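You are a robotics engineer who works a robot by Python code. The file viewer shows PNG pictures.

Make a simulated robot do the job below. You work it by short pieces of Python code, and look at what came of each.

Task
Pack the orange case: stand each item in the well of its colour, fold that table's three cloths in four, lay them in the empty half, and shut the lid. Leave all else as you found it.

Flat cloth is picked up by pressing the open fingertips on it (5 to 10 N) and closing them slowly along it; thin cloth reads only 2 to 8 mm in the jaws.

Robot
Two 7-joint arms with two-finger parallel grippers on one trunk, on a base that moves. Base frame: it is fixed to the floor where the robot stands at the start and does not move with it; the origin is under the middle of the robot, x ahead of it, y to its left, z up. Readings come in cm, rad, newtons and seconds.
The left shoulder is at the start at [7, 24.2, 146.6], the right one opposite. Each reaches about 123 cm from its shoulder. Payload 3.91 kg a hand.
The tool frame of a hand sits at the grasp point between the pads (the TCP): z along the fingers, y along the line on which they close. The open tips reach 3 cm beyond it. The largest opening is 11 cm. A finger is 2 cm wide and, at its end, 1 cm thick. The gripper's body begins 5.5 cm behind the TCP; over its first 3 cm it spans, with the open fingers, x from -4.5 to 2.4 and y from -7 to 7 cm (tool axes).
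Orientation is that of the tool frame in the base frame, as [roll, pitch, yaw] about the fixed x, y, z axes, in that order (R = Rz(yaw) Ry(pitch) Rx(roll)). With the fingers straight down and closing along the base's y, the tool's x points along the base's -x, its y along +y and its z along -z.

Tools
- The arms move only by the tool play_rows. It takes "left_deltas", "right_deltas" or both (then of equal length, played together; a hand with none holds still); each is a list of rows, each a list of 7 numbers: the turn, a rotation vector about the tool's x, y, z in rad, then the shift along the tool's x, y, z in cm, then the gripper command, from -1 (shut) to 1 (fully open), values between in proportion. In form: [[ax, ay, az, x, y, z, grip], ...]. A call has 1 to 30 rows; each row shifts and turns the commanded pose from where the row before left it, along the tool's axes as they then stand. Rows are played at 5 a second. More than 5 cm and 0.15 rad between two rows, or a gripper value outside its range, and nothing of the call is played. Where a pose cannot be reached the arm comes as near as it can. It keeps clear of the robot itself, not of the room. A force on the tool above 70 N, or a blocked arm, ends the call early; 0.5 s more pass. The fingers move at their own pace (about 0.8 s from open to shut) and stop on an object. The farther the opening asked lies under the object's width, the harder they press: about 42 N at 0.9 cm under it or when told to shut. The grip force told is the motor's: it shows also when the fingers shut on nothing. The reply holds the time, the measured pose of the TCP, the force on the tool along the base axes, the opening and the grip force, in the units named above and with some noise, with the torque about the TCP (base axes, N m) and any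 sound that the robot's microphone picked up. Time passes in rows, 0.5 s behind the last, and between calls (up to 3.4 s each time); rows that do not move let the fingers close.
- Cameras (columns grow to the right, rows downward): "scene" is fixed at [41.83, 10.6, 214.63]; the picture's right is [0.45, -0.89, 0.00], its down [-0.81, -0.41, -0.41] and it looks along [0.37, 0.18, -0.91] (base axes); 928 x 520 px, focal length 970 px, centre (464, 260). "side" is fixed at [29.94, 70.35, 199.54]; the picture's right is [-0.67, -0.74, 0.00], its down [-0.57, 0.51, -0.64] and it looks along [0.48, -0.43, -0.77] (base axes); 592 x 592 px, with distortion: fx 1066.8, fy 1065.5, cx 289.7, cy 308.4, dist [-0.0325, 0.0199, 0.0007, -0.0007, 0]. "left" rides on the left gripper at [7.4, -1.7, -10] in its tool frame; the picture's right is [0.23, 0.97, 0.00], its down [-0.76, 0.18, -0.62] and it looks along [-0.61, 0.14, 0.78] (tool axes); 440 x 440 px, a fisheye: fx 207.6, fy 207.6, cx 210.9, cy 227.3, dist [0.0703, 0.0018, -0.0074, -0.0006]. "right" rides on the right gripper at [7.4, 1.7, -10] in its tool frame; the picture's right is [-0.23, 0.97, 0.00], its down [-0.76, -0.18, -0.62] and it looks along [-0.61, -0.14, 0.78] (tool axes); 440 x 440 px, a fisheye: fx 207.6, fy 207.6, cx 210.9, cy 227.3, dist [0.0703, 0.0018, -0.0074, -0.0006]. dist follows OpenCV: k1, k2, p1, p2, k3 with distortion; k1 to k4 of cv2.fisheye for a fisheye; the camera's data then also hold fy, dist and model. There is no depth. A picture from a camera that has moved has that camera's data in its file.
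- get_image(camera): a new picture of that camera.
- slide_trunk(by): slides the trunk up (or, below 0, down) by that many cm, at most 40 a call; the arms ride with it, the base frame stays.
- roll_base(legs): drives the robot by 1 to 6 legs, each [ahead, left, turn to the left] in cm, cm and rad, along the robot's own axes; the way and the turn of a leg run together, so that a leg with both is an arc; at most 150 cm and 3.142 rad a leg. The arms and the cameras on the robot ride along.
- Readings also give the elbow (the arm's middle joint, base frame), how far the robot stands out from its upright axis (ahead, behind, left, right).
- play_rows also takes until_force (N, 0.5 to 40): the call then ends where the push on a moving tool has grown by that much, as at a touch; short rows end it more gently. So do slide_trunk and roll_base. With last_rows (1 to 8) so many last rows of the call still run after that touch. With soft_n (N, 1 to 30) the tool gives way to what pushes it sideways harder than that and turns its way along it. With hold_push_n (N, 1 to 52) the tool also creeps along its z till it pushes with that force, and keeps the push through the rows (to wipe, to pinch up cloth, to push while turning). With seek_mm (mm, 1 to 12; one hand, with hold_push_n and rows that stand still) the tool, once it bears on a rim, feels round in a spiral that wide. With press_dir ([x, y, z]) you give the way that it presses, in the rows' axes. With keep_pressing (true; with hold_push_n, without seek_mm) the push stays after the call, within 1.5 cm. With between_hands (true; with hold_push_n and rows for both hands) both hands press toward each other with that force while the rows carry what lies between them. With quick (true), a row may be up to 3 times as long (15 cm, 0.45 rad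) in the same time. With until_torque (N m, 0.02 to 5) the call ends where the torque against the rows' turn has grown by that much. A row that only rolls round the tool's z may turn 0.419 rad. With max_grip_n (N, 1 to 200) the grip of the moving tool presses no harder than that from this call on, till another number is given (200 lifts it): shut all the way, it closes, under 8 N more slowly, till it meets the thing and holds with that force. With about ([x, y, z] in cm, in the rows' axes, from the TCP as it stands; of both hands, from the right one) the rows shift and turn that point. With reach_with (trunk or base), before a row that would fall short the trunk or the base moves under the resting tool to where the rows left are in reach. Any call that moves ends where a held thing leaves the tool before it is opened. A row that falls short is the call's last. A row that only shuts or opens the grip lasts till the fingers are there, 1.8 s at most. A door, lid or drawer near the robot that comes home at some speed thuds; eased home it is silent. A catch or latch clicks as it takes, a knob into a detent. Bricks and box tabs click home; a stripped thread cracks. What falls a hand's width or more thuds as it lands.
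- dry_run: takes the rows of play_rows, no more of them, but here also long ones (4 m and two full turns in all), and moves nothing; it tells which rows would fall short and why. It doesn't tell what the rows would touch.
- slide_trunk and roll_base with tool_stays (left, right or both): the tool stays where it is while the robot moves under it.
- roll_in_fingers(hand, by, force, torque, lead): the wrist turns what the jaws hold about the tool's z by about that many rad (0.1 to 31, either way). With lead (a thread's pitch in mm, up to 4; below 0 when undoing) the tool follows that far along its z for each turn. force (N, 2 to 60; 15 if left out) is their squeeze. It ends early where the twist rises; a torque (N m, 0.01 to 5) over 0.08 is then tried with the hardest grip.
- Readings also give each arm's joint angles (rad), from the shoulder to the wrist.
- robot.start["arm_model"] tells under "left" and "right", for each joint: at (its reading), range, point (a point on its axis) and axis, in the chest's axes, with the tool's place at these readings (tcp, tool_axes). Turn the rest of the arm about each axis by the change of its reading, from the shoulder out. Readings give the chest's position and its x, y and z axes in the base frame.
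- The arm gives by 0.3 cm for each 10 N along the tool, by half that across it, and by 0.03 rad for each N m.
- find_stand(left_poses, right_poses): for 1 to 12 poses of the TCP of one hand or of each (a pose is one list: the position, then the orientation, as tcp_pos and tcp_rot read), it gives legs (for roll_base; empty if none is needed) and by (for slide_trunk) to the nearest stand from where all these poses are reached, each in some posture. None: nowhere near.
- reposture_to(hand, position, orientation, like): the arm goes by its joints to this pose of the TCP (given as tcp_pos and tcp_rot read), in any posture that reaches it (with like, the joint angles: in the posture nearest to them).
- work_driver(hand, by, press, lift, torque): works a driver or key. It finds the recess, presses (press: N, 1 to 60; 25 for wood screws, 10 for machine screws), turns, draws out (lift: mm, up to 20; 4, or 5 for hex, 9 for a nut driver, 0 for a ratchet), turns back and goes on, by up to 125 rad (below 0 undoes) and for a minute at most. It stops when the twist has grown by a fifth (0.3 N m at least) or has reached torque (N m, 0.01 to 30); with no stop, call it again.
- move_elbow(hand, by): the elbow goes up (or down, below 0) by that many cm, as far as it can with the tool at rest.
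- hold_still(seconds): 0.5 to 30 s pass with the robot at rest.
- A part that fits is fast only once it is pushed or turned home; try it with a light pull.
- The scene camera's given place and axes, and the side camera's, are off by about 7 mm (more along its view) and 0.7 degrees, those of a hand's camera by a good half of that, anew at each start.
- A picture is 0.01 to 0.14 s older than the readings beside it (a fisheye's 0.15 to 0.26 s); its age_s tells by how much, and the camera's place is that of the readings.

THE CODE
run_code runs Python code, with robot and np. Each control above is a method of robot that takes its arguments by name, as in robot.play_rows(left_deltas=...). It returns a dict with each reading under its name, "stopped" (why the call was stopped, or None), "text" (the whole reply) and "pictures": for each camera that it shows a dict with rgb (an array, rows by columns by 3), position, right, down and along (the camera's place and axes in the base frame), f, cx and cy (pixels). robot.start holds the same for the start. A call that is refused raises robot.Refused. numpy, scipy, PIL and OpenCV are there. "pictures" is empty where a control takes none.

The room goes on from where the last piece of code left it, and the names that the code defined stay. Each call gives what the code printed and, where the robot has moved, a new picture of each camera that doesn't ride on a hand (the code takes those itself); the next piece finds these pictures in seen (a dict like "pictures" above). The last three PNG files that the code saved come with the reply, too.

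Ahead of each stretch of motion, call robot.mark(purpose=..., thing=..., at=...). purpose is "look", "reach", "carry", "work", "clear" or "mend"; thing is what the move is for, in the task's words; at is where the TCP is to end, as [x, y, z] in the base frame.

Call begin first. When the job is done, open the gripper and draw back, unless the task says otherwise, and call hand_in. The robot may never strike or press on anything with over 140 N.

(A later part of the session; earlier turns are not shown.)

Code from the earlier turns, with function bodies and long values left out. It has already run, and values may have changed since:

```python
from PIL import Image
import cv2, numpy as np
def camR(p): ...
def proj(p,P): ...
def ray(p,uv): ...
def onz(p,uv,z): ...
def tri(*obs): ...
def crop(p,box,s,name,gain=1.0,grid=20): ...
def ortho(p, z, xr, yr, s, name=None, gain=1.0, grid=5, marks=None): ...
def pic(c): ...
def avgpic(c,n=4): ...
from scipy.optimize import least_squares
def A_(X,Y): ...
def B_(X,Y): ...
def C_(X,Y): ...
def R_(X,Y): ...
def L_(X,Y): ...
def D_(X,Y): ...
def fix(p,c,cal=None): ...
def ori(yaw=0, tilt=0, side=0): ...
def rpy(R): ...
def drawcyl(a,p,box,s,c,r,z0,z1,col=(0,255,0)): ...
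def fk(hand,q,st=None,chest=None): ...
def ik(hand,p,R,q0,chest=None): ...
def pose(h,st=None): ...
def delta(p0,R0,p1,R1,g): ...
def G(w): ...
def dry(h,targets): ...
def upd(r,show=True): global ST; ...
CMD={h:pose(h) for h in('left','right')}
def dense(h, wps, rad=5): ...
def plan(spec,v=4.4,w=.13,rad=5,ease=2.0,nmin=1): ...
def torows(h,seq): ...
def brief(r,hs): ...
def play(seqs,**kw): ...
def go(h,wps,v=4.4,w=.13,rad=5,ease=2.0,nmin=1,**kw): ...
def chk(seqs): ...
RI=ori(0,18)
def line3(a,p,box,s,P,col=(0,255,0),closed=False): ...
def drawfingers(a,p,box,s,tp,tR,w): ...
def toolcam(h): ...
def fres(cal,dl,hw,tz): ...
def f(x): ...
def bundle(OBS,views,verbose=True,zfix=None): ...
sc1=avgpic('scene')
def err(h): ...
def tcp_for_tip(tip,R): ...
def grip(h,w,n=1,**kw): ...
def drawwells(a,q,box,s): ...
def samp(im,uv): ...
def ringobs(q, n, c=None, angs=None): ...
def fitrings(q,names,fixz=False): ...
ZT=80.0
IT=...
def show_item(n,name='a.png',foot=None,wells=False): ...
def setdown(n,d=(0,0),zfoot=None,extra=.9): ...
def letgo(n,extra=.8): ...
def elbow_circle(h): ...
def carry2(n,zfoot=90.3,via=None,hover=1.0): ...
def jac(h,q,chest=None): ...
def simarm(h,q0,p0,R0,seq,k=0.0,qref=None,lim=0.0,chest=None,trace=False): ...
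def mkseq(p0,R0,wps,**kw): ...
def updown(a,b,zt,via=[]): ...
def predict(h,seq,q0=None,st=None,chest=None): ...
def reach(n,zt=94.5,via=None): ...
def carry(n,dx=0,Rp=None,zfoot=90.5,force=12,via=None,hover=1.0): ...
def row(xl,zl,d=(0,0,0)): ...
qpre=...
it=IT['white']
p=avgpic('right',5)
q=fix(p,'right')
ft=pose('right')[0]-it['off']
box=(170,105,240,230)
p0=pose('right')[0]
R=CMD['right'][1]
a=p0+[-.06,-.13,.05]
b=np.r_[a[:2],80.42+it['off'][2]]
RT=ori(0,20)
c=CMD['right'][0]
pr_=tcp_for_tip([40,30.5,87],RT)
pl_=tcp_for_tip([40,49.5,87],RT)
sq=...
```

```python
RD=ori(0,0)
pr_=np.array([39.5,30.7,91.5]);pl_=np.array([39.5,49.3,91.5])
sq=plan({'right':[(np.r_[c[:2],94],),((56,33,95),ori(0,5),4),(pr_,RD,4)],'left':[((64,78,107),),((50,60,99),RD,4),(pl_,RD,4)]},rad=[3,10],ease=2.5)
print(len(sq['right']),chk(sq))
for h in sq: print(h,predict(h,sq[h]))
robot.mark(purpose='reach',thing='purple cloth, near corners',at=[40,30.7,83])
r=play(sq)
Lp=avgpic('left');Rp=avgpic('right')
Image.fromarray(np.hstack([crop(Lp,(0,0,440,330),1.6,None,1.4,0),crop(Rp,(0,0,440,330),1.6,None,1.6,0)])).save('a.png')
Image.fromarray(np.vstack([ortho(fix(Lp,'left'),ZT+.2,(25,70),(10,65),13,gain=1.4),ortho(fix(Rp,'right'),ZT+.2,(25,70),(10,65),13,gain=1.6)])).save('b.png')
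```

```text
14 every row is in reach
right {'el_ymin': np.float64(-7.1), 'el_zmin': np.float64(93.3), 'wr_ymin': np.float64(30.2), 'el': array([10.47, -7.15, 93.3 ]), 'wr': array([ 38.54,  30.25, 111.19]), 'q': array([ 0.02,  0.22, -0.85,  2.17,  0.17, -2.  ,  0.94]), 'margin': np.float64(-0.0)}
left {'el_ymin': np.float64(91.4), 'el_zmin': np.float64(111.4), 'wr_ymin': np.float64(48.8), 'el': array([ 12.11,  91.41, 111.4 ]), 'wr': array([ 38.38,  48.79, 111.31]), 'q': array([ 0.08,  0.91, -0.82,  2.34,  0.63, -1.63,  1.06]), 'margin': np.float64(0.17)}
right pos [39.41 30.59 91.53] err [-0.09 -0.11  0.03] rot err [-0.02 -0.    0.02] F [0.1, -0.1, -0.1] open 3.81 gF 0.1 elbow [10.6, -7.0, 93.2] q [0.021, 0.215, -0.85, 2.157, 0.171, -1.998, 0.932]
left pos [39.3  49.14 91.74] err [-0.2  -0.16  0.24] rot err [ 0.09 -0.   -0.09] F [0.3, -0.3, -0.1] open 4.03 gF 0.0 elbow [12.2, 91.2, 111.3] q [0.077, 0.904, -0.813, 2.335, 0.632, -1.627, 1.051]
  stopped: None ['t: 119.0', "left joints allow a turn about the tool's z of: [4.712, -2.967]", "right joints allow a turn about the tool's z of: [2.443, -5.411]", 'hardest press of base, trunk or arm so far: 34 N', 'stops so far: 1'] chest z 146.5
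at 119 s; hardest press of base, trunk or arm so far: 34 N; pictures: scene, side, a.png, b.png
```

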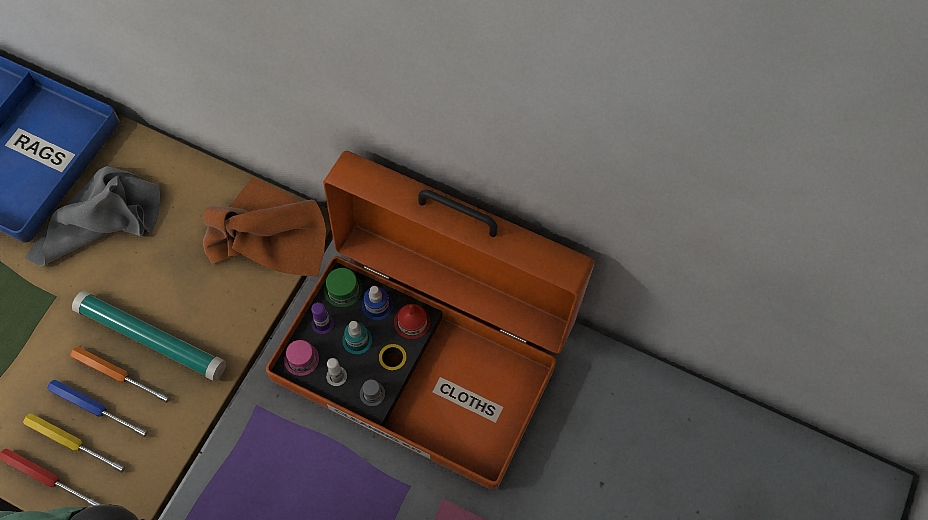

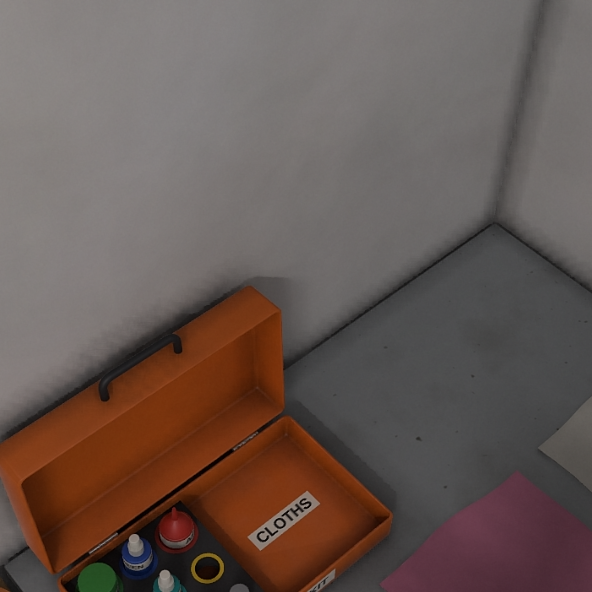

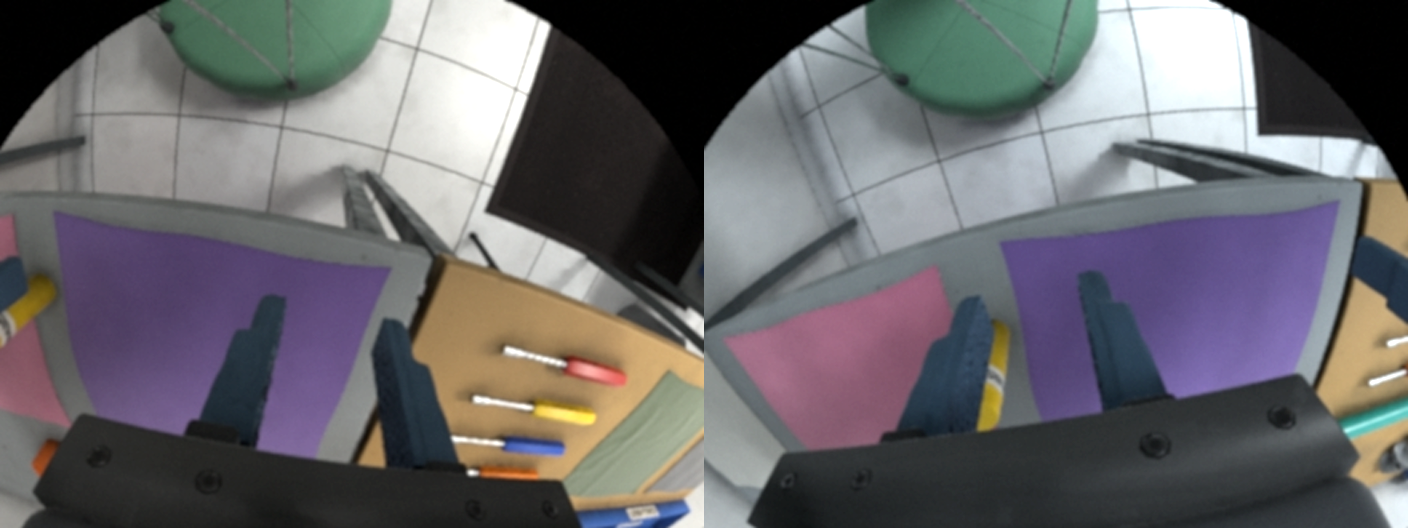

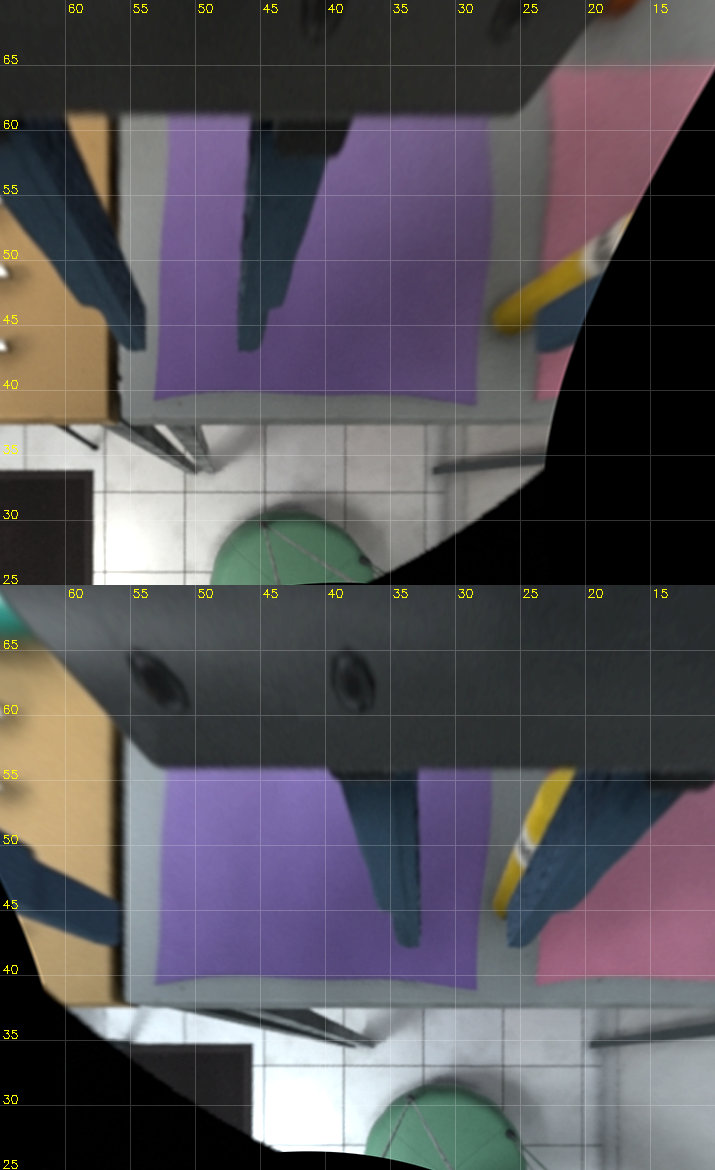

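```python
Lf=fix(Lp,'left');Rf=fix(Rp,'right')
Image.fromarray(np.hstack([crop(Lp,(0,140,80,260),7,None,1.5,10),crop(Rp,(140,170,220,290),7,None,1.7,10)])).save('a.png')
```

```text
at 119 s; hardest press of base, trunk or arm so far: 34 N; pictures: a.png
```

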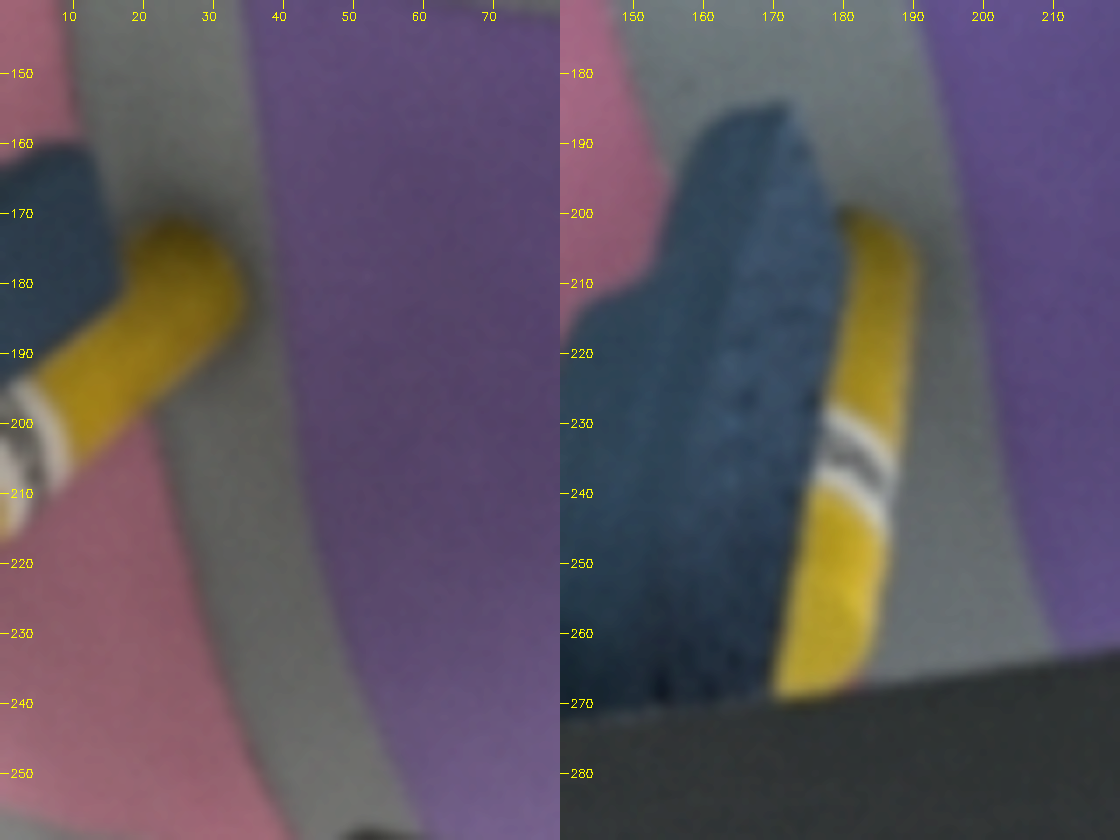

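```python
def U(X,Y,x0,y0,s=7,ox=0): return (x0+(X-ox)/s-.5,y0+Y/s-.5)
fl=[U(*p,0,140) for p in[(135,248),(155,222),(180,215),(210,228),(235,258),(247,295)]]
fr=[U(*p,140,170,ox=560) for p in[(848,205),(880,211),(905,230),(919,262)]]
Pf=np.array([onz(Lf,u,ZT) for u in fl]+[onz(Rf,u,ZT) for u in fr])
sl=[U(*p,0,140) for p in[(215,352),(150,408),(85,465)]];sr=[U(*p,140,170,ox=560) for p in[(915,330),(905,420),(887,540),(878,620)]]
def f(x):
    r=list(np.hypot(*(Pf[:,:2]-x[:2]).T)-x[2])
    for q,us in((Lf,sl),(Rf,sr)):
        for u in us:
            d=ray(q,u)[:2];d/=np.linalg.norm(d);v=x[:2]-q['position'][:2];r.append(abs(d[0]*v[1]-d[1]*v[0])-x[2])
    return np.r_[r,(x[2]-1.3)*1.0]
s=least_squares(f,[45.5,25.8,1.3]);print(s.x,s.fun);yx=s.x
ims=[]
for q,box in((Lf,(0,140,80,260)),(Rf,(140,170,220,290))):
    a=crop(q,box,7,None,1.6,10)
    for z in(7,8): drawcyl(a,q,np.array(box),7,yx,yx[2],ZT,ZT+z)
    ims.append(a)
Image.fromarray(np.hstack(ims)).save('a.png')
```

```text
[45.6  25.61  1.42] [ 0.16 -0.07 -0.07 -0.04 -0.05 -0.06 -0.    0.09  0.09  0.03 -0.02 -0.02 -0.04  0.03  0.05  0.01  0.02  0.12]
at 119 s; hardest press of base, trunk or arm so far: 34 N; pictures: a.png
```

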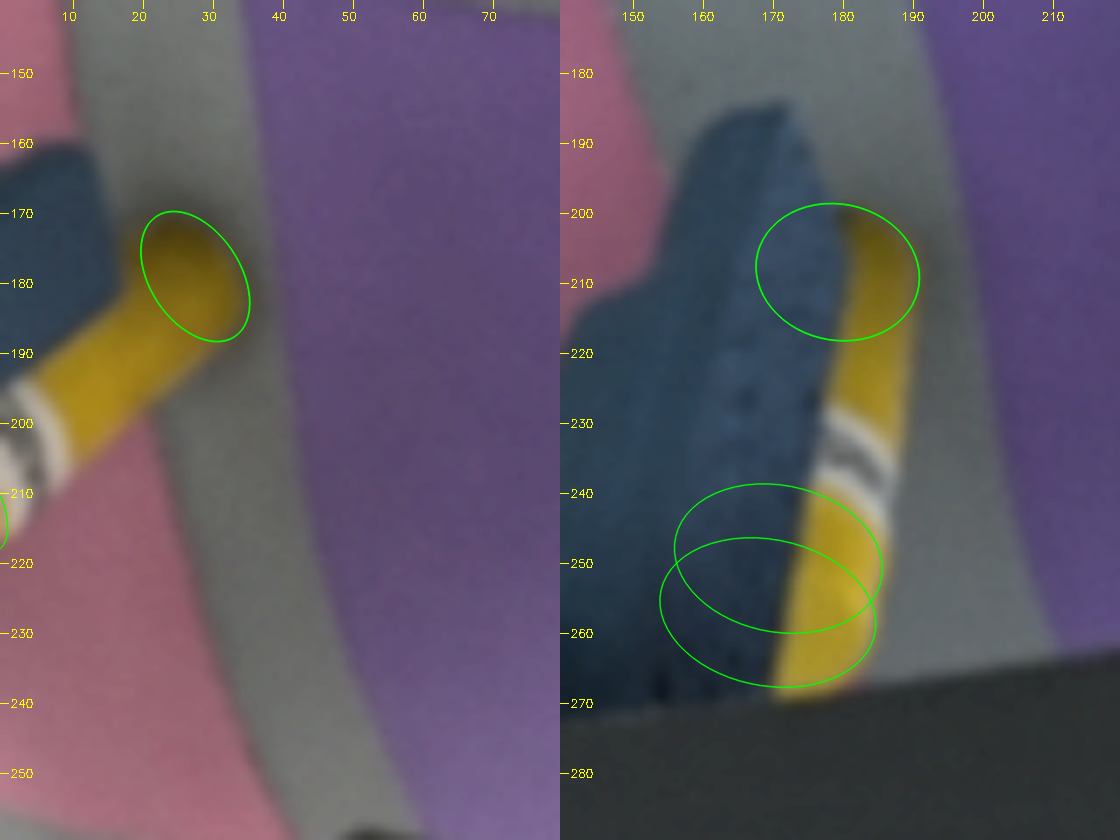

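```python
IT['yellow']=dict(p=np.array([45.56,25.68]),r=1.33,h=8.3,tip=5.8,R=RI,name='yellow tube')
it=IT['yellow'];tg=tcp_for_tip([it['p'][0]+.3,it['p'][1],ZT+it['tip']],RI);e=err('right')
robot.mark(purpose='reach',thing='yellow tube',at=tg.tolist())
sq=plan({'right':[(np.array([39.7,25.7,89.7])-e,ori(0,14),4.6),(tg-e,RI,4.6)]},v=2.5,rad=1.5);print(chk(sq),predict('right',sq['right']))
r=play(sq);q=show_item('yellow');qpre=q
```

```text
every row is in reach {'el_ymin': np.float64(-14.9), 'el_zmin': np.float64(93.4), 'wr_ymin': np.float64(25.2), 'el': array([ 10.48, -14.75,  95.04]), 'wr': array([ 38.12,  25.21, 107.1 ]), 'q': array([ 0.03,  0.36, -0.87,  2.15,  0.  , -1.69,  0.93]), 'margin': np.float64(0.04)}
right pos [45.03 25.76 88.58] err [ 0.01 -0.03 -0.04] rot err [-0.03  0.12 -0.03] F [-0.4, -0.4, -0.4] open 4.44 gF 0.1 elbow [11.1, -14.5, 95.1] q [0.033, 0.36, -0.876, 2.15, 0.002, -1.695, 0.93]
  stopped: None ['t: 121.5', "right joints allow a turn about the tool's z of: [1.396, -5.411]", 'hardest press of base, trunk or arm so far: 34 N', 'stops so far: 1'] chest z 146.51
at 122 s; hardest press of base, trunk or arm so far: 34 N; pictures: scene, side, a.png
```

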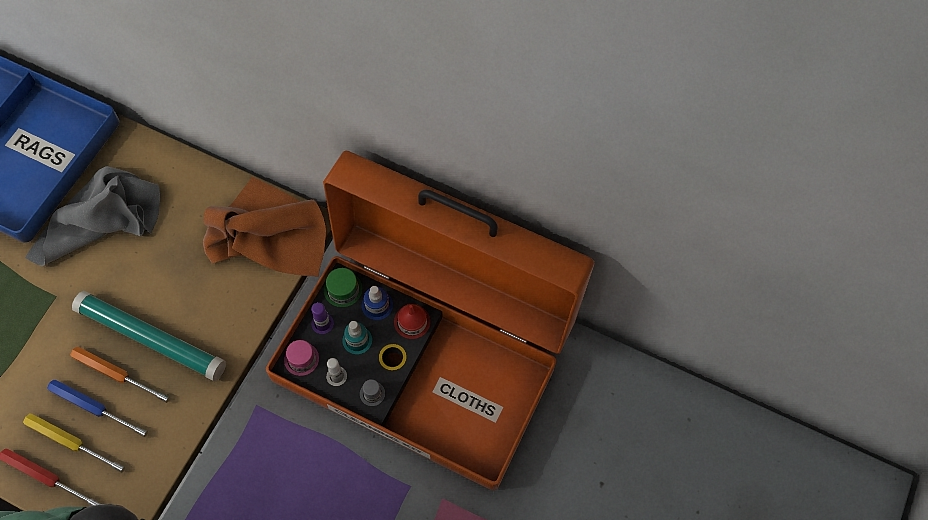

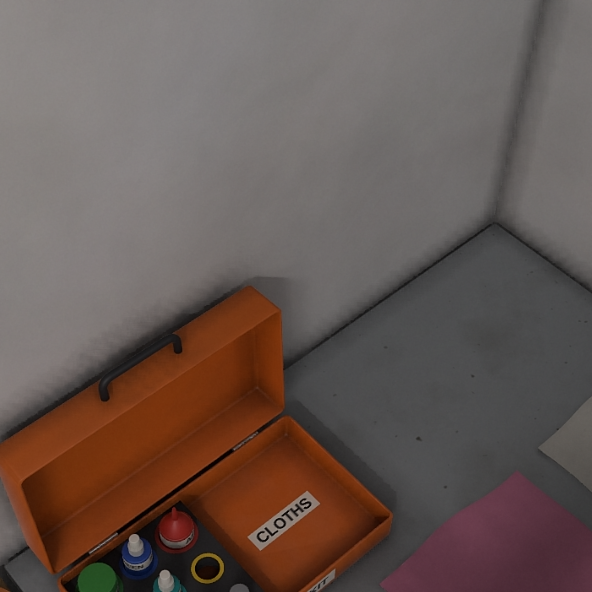

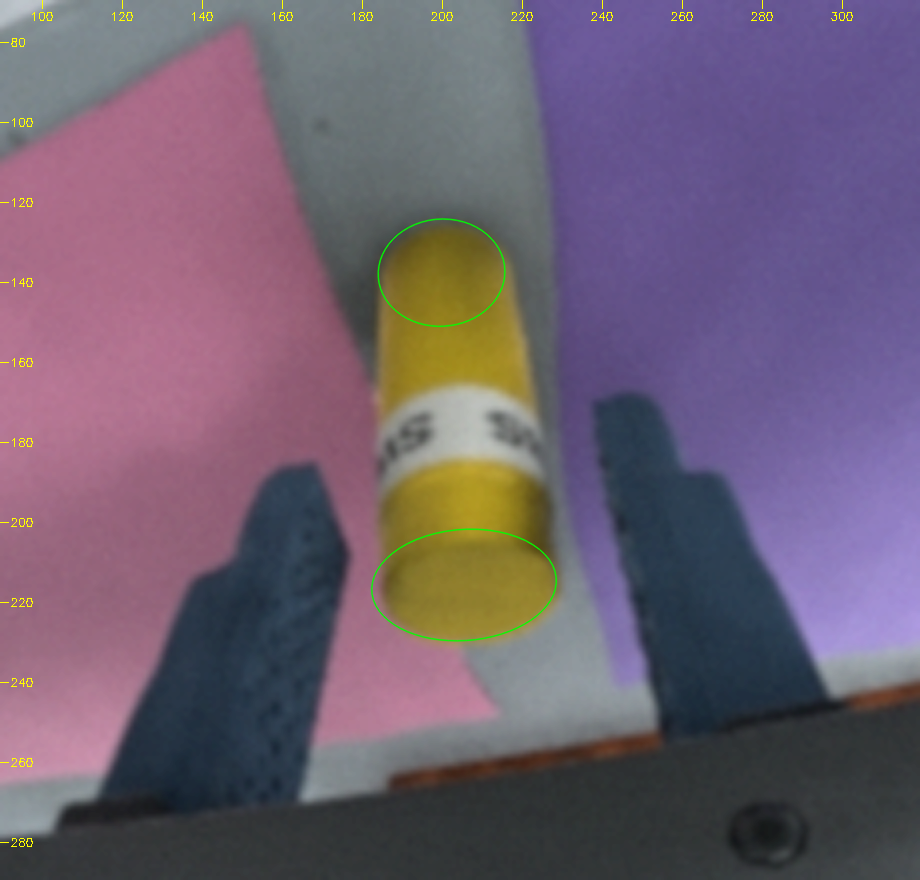

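```python
q=carry('yellow',dx=.12,force=10,zfoot=88.0,via=[(72,31)])
d=fitrings(q,['yellow','grey','white','teal'])
```

```text
right pos [44.96 25.82 88.63] err [-0.06  0.03  0.01] rot err [-0.2   0.01 -0.04] F [0.0, -0.7, -0.1] open 2.62 gF 10.2 elbow [11.2, -14.5, 95.1] q [0.035, 0.36, -0.88, 2.152, 0.0, -1.7, 0.932]
  stopped: None ['t: 123.3', "right joints allow a turn about the tool's z of: [1.396, -5.411]", 'hardest press of base, trunk or arm so far: 34 N', 'stops so far: 1'] chest z 146.5
14 every row is in reach {'el_ymin': np.float64(-14.6), 'el_zmin': np.float64(94.9), 'wr_ymin': np.float64(25.4), 'el': array([ 35.92,   3.35, 101.17]), 'wr': array([ 71.14,  37.55, 110.98]), 'q': array([ 0.52,  0.02, -0.77,  1.47,  0.15, -1.61,  0.76]), 'margin': np.float64(0.14)}
right pos [78.   37.88 92.54] err [-0.03 -0.07  0.02] rot err [-0.2   0.12 -0.09] F [0.3, -0.5, -0.3] open 2.62 gF 10.5 elbow [36.4, 3.3, 101.0] q [0.524, 0.021, -0.77, 1.484, 0.155, -1.616, 0.766]
  stopped: None ['t: 126.6', "right joints allow a turn about the tool's z of: [0.873, -4.538]", 'hardest press of base, trunk or arm so far: 34 N', 'stops so far: 1'] chest z 146.49
shift [-0.   -0.   -0.08] {'yellow': (25, 0.0), 'white': (27, -0.01), 'teal': (19, 0.01)} rms 0.05
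at 127 s; hardest press of base, trunk or arm so far: 34 N; pictures: scene, side, a.png
```

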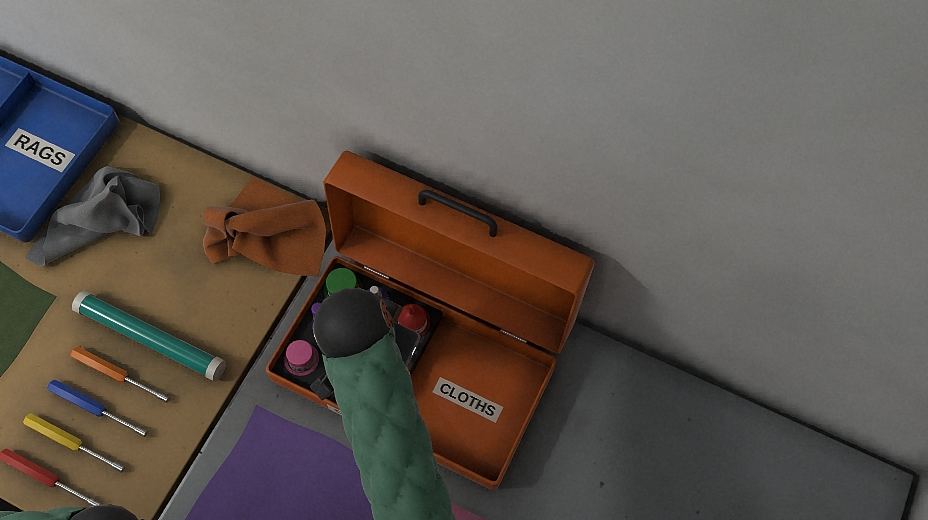

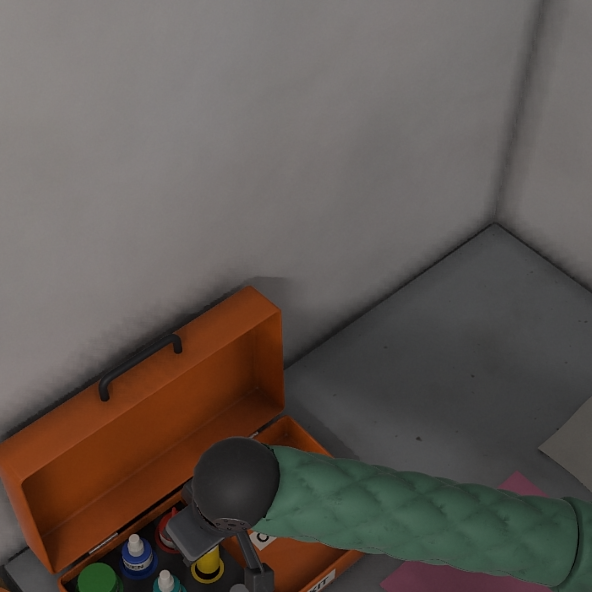

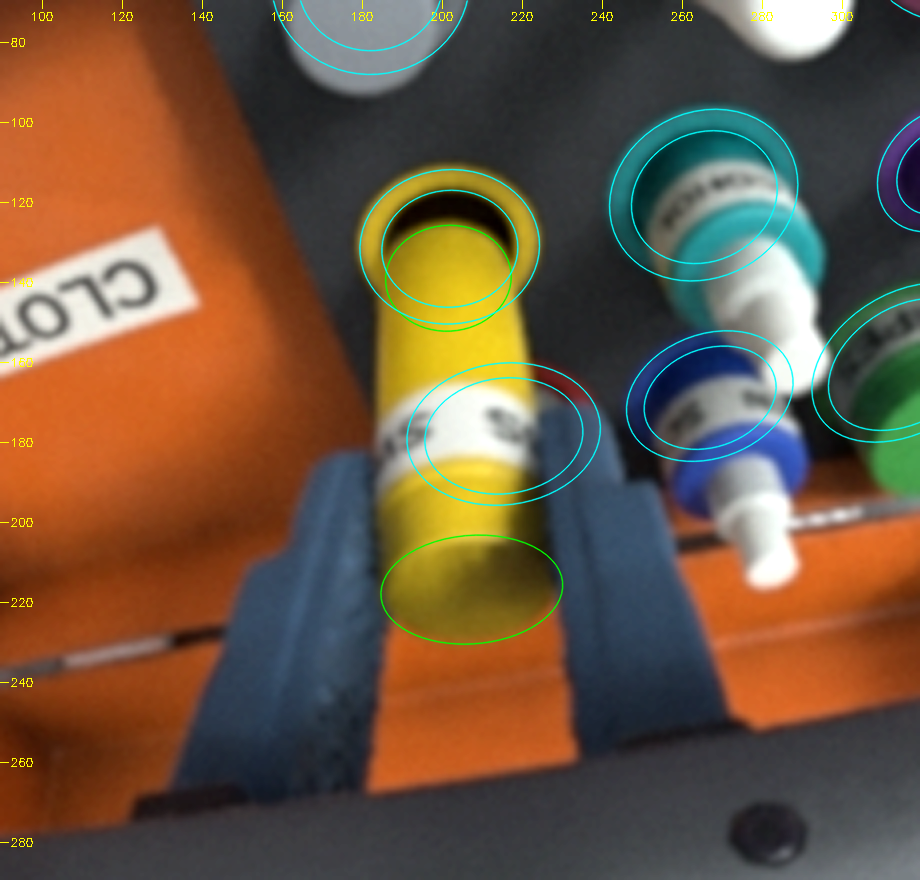

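```python
r=setdown('yellow',d=(.03,0),zfoot=80.45)
if (pose('right')[0]-IT['yellow']['off'])[2]<81.0: letgo('yellow',.9)
Image.fromarray(np.vstack([ortho(Lf,ZT+.2,(36,46),(20,58),32,gain=1.5,grid=1),ortho(Rf,ZT+.2,(36,46),(20,58),32,gain=1.7,grid=1),ortho(fix(sc1,'scene'),ZT+.2,(58,68),(20,58),32,gain=1.7,grid=1)])).save('a.png')
```

```text
right pos [78.01 38.03 89.13] err [-0.02 -0.02  0.07] rot err [-0.09  0.01 -0.05] F [1.3, -1.1, 1.8] open 2.62 gF 10.8 elbow [35.6, 3.5, 100.5] q [0.506, 0.017, -0.777, 1.435, 0.141, -1.555, 0.766]
  stopped: None ['t: 128.5', "right joints allow a turn about the tool's z of: [0.873, -4.538]", 'hardest press of base, trunk or arm so far: 34 N', 'stops so far: 1'] chest z 146.49
foot [78.73 38.03 80.5 ]
right pos [77.99 38.01 89.07] err [-0.04 -0.04  0.01] rot err [-0.2   0.01 -0.09] F [0.2, -0.8, -0.2] open 3.53 gF 0.1 elbow [35.5, 3.5, 100.5] q [0.506, 0.017, -0.777, 1.433, 0.141, -1.555, 0.766]
  stopped: None ['t: 129.4', "right joints allow a turn about the tool's z of: [0.873, -4.538]", 'hardest press of base, trunk or arm so far: 34 N', 'stops so far: 1'] chest z 146.49
at 129 s; hardest press of base, trunk or arm so far: 34 N; pictures: scene, side, b.png, a.png
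```

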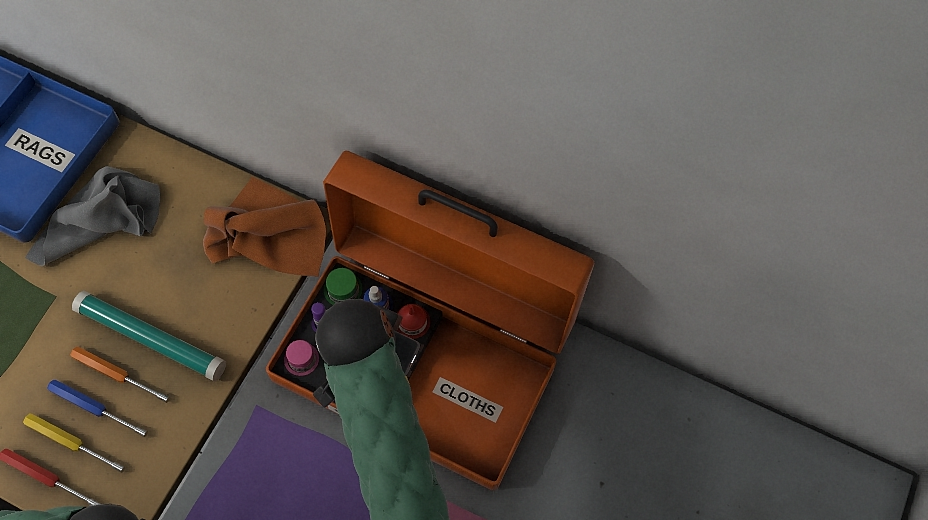

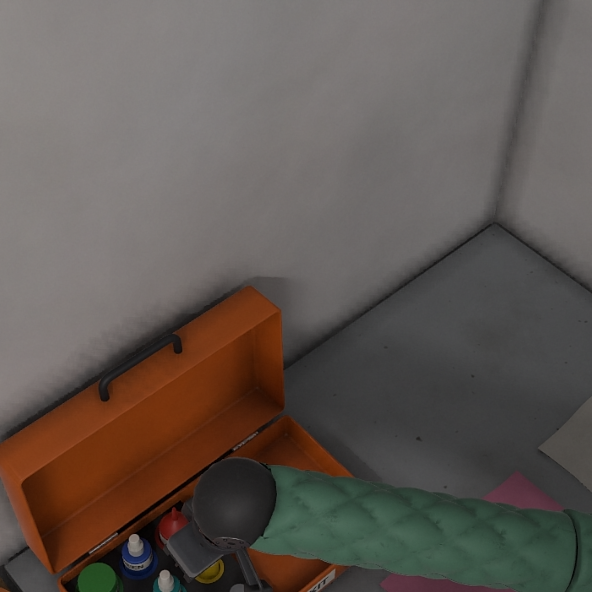

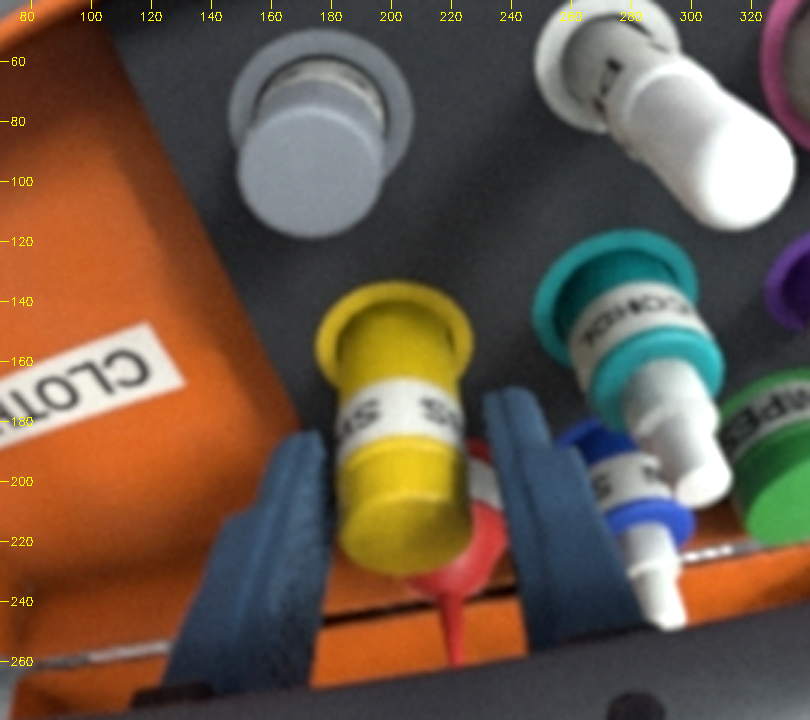

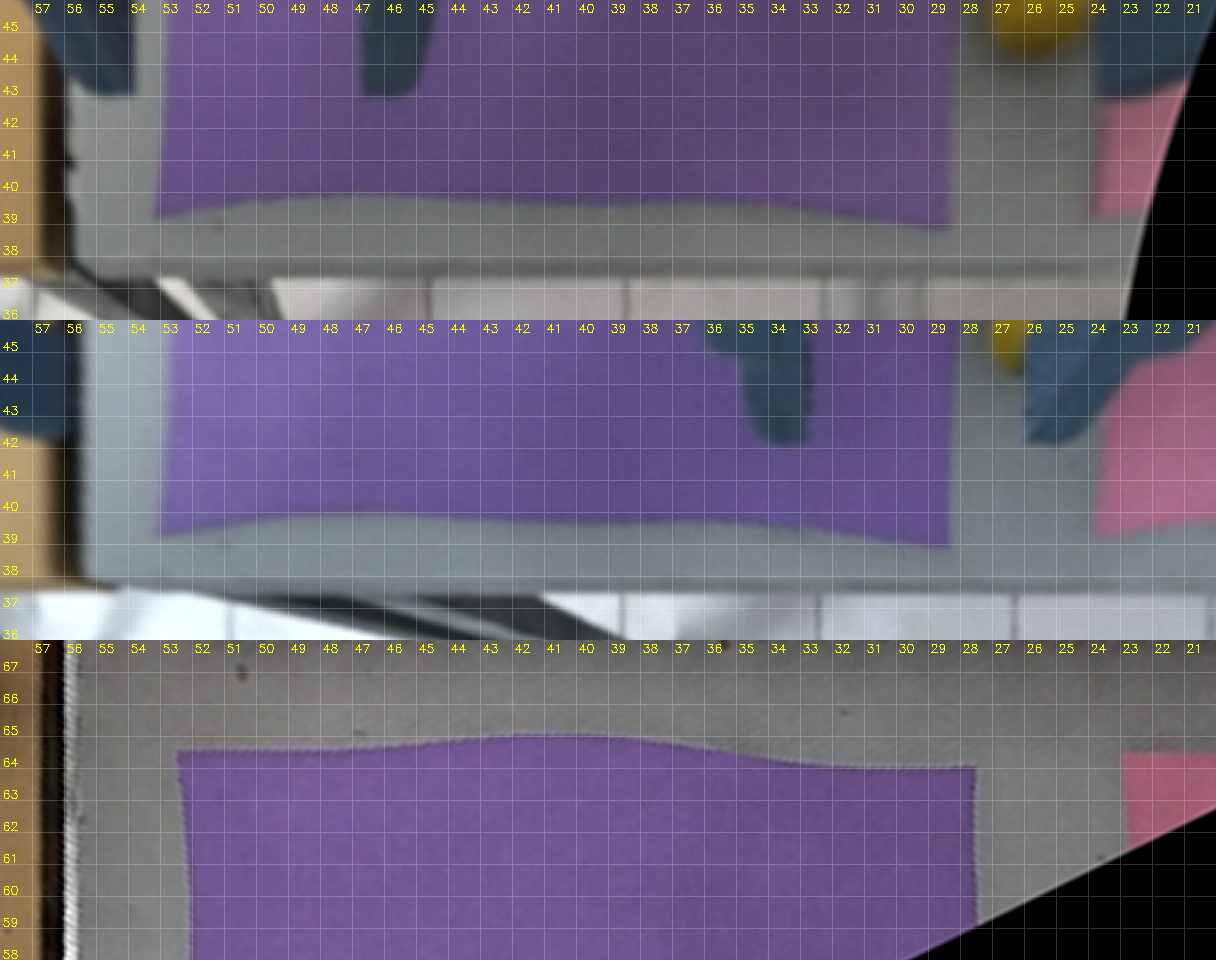

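```python
W0=3.6
pr_=np.array([40.0,31.4,83.7])-err('right');pl_=np.array([40.4,50.1,83.7])-err('left')
c=CMD['right'][0];cl=CMD['left'][0]
sq=plan({'right':[(np.r_[c[:2],94],),((56,33,93.5),ori(0,12),W0),(pr_+[0,0,4],ori(0,2),W0),(pr_,RD,W0)],'left':[(cl,),(cl+(pl_-cl)*[.5,.5,.1],RD,W0),(pl_+[0,0,4],RD,W0),(pl_,RD,W0)]},rad=[3,10,3],ease=2.5)
print(len(sq['right']),chk(sq))
for h in sq: print(h,predict(h,sq[h]))
robot.mark(purpose='reach',thing='purple cloth, near corners',at=[40,31.4,83.2])
r=play(sq,max_grip_n=200)
def both(name='a.png',box=(60,60,360,300),s=2.4):
    L=avgpic('left',3);R=avgpic('right',3)
    Image.fromarray(np.hstack([crop(L,box,s,None,1.4,0),crop(R,box,s,None,1.6,0)])).save(name);return fix(L,'left'),fix(R,'right')
Lq,Rq=both()
print(dry('left',[(CMD['left'][0]+[0,-1.6,0],RD)]))
```

```text
14 every row is in reach
right {'el_ymin': np.float64(-7.9), 'el_zmin': np.float64(93.3), 'wr_ymin': np.float64(31.0), 'el': array([ 9.23, -7.89, 93.27]), 'wr': array([ 39.06,  31.  , 103.48]), 'q': array([ 0.  ,  0.23, -0.87,  2.03,  0.15, -1.84,  0.93]), 'margin': np.float64(0.1)}
left {'el_ymin': np.float64(90.0), 'el_zmin': np.float64(110.0), 'wr_ymin': np.float64(48.7), 'el': array([ 10.72,  90.04, 110.05]), 'wr': array([ 39.38,  49.58, 103.14]), 'q': array([ 0.04,  0.88, -0.85,  2.19,  0.56, -1.5 ,  0.99]), 'margin': np.float64(0.17)}
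right pos [40.01 31.48 83.69] err [-0.03  0.04 -0.  ] rot err [0.21 0.   0.09] F [0.2, 0.0, 0.1] open 3.53 gF 0.1 elbow [9.6, -7.7, 93.3] q [0.003, 0.23, -0.871, 2.016, 0.154, -1.831, 0.923]
left pos [40.42 50.06 83.64] err [-0.16 -0.15  0.15] rot err [ 0.02  0.11 -0.09] F [0.5, -0.4, 0.2] open 3.71 gF 0.1 elbow [11.0, 90.0, 109.9] q [0.045, 0.874, -0.843, 2.182, 0.571, -1.496, 0.986]
  stopped: None ['t: 132.7', "left joints allow a turn about the tool's z of: [4.887, -2.967]", "right joints allow a turn about the tool's z of: [1.222, -5.236]", 'hardest press of base, trunk or arm so far: 34 N', 'stops so far: 1'] chest z 146.52
every row is in reach
at 133 s; hardest press of base, trunk or arm so far: 34 N; pictures: scene, side, a.png
```

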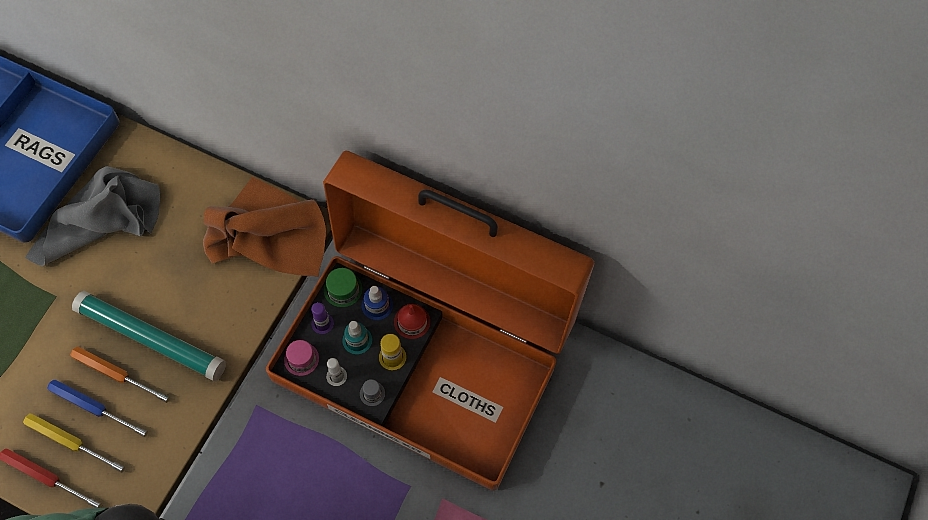

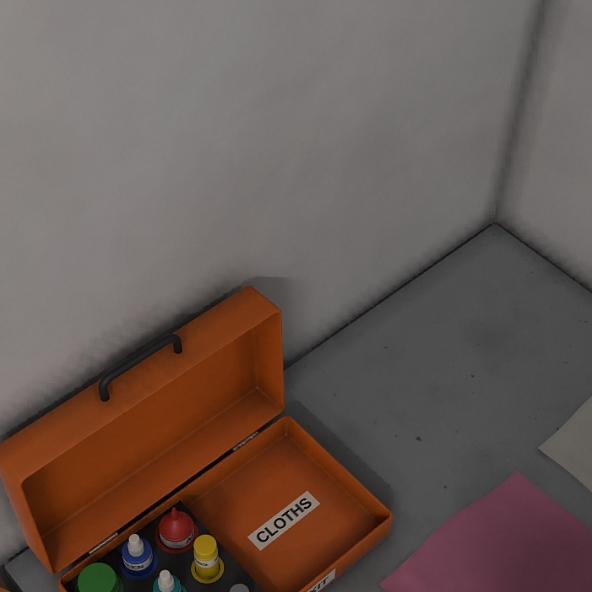

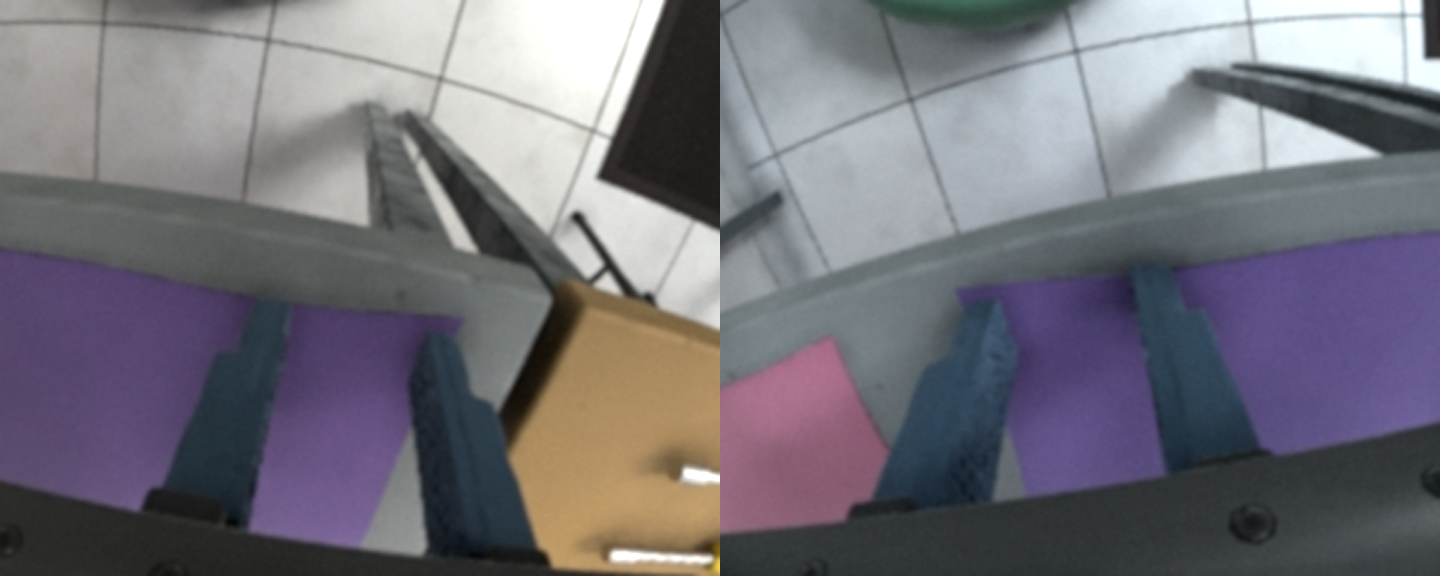

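```python
def pinchseq(h,dirv,w0,wend=.5,npress=6,nclose=8,nend=3):
    p,R=CMD[h];s=[(p,R,w0)]*npress;dirv=np.array(dirv,float)
    for k in range(1,nclose+1):
        w=w0+(wend-w0)*k/nclose;s.append((p+dirv*(w0-w)/2,R,w))
    return s+[(s[-1][0],R,0)]*nend
sq={'left':pinchseq('left',[0,-1,0],W0),'right':pinchseq('right',[0,1,0],W0)}
print(chk(sq))
robot.mark(purpose='work',thing='purple cloth (pinch up near corners)',at=[40,33,83.1])
r=play(sq,hold_push_n=7)
Lq,Rq=both(box=(120,120,300,270),s=4)
```

```text
every row is in reach
left pos [40.38 48.6  83.16] err [-0.2  -0.06 -0.33] rot err [ 0.02  0.17 -0.21] F [-0.1, 1.6, 7.3] open 0.28 gF 6.4 elbow [11.3, 88.8, 108.7] q [0.051, 0.843, -0.855, 2.169, 0.555, -1.511, 0.99]
right pos [40.03 32.97 83.19] err [-0.01 -0.02 -0.5 ] rot err [0.09 0.11 0.09] F [-0.9, 0.4, 5.0] open 0.17 gF 41.9 elbow [9.8, -6.3, 93.1] q [0.009, 0.204, -0.881, 1.988, 0.141, -1.827, 0.927]
  stopped: None ['t: 141.1', "left joints allow a turn about the tool's z of: [4.887, -2.967]", "right joints allow a turn about the tool's z of: [1.047, -5.236]", 'hardest press of base, trunk or arm so far: 34 N', 'stops so far: 1'] chest z 146.52
at 141 s; hardest press of base, trunk or arm so far: 34 N; pictures: scene, side, a.png
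```

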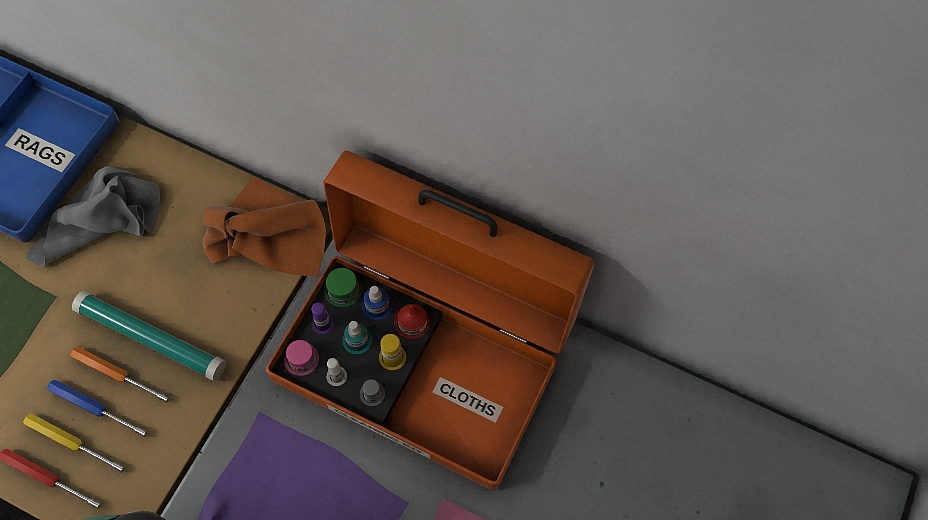

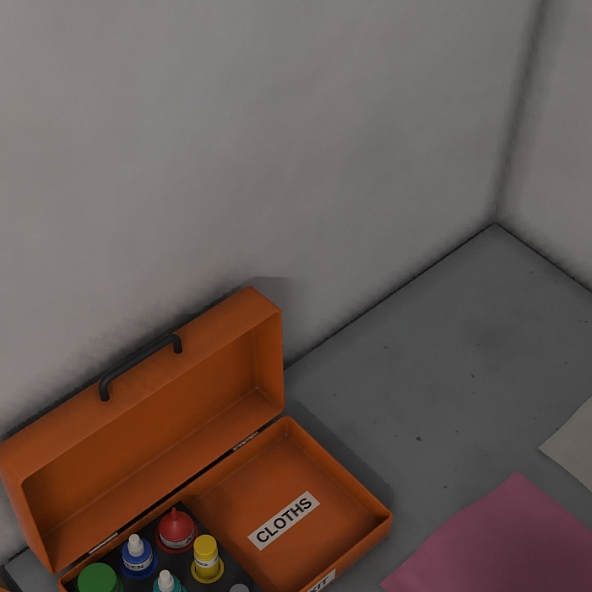

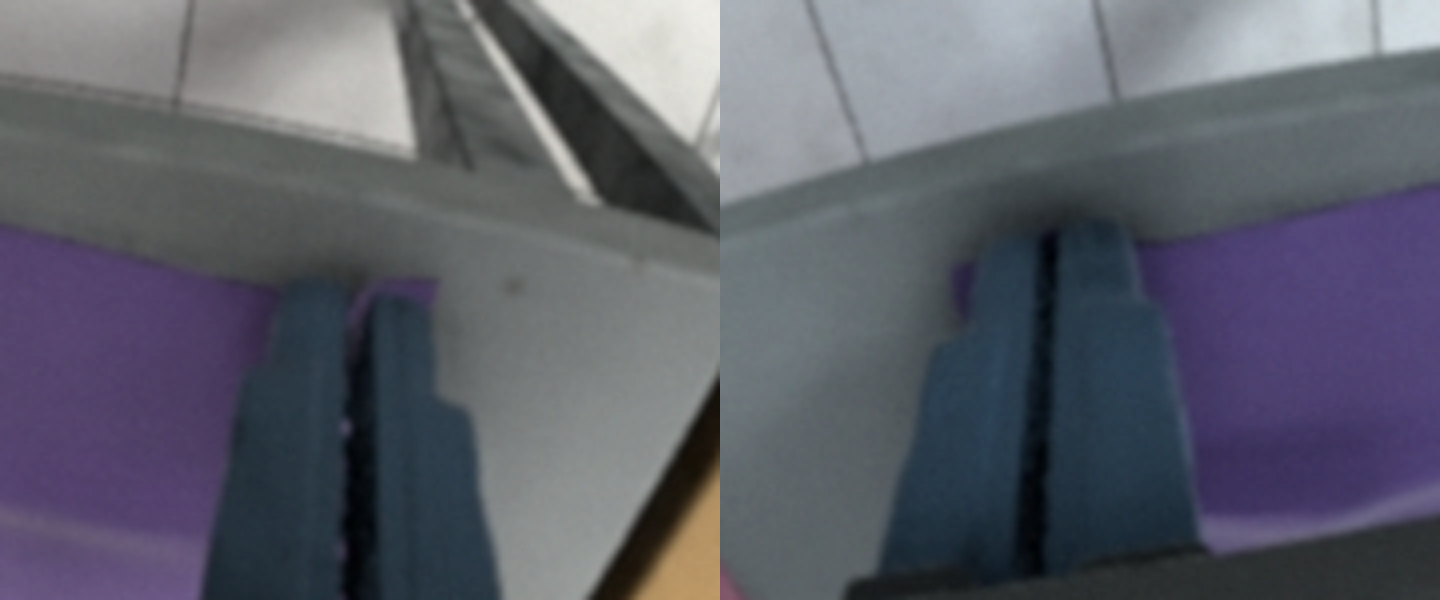

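```python
Lq,Rq=both('a.png',box=(0,40,440,300),s=1.65)
def top(name='b.png',xr=(36,70),yr=(18,60),s=15,z=.2,cams=('scene','left','right')):
    ims=[ortho(fix(avgpic(c,3),c),ZT+z,xr,yr,s,gain=1.6,grid=2 if s>=15 else 5) for c in cams]
    if len(ims)%2: ims.append(np.zeros_like(ims[0]))
    Image.fromarray(np.vstack([np.hstack(ims[i:i+2]) for i in range(0,len(ims),2)])).save(name)
top()
r=robot.get_image(camera='left');print({k:v for k,v in r.items() if k not in('pictures',)})
```

```text
{'stopped': None, 'text': 'taken', 'taken': ''}
at 141 s; hardest press of base, trunk or arm so far: 34 N; pictures: a.png, b.png
```

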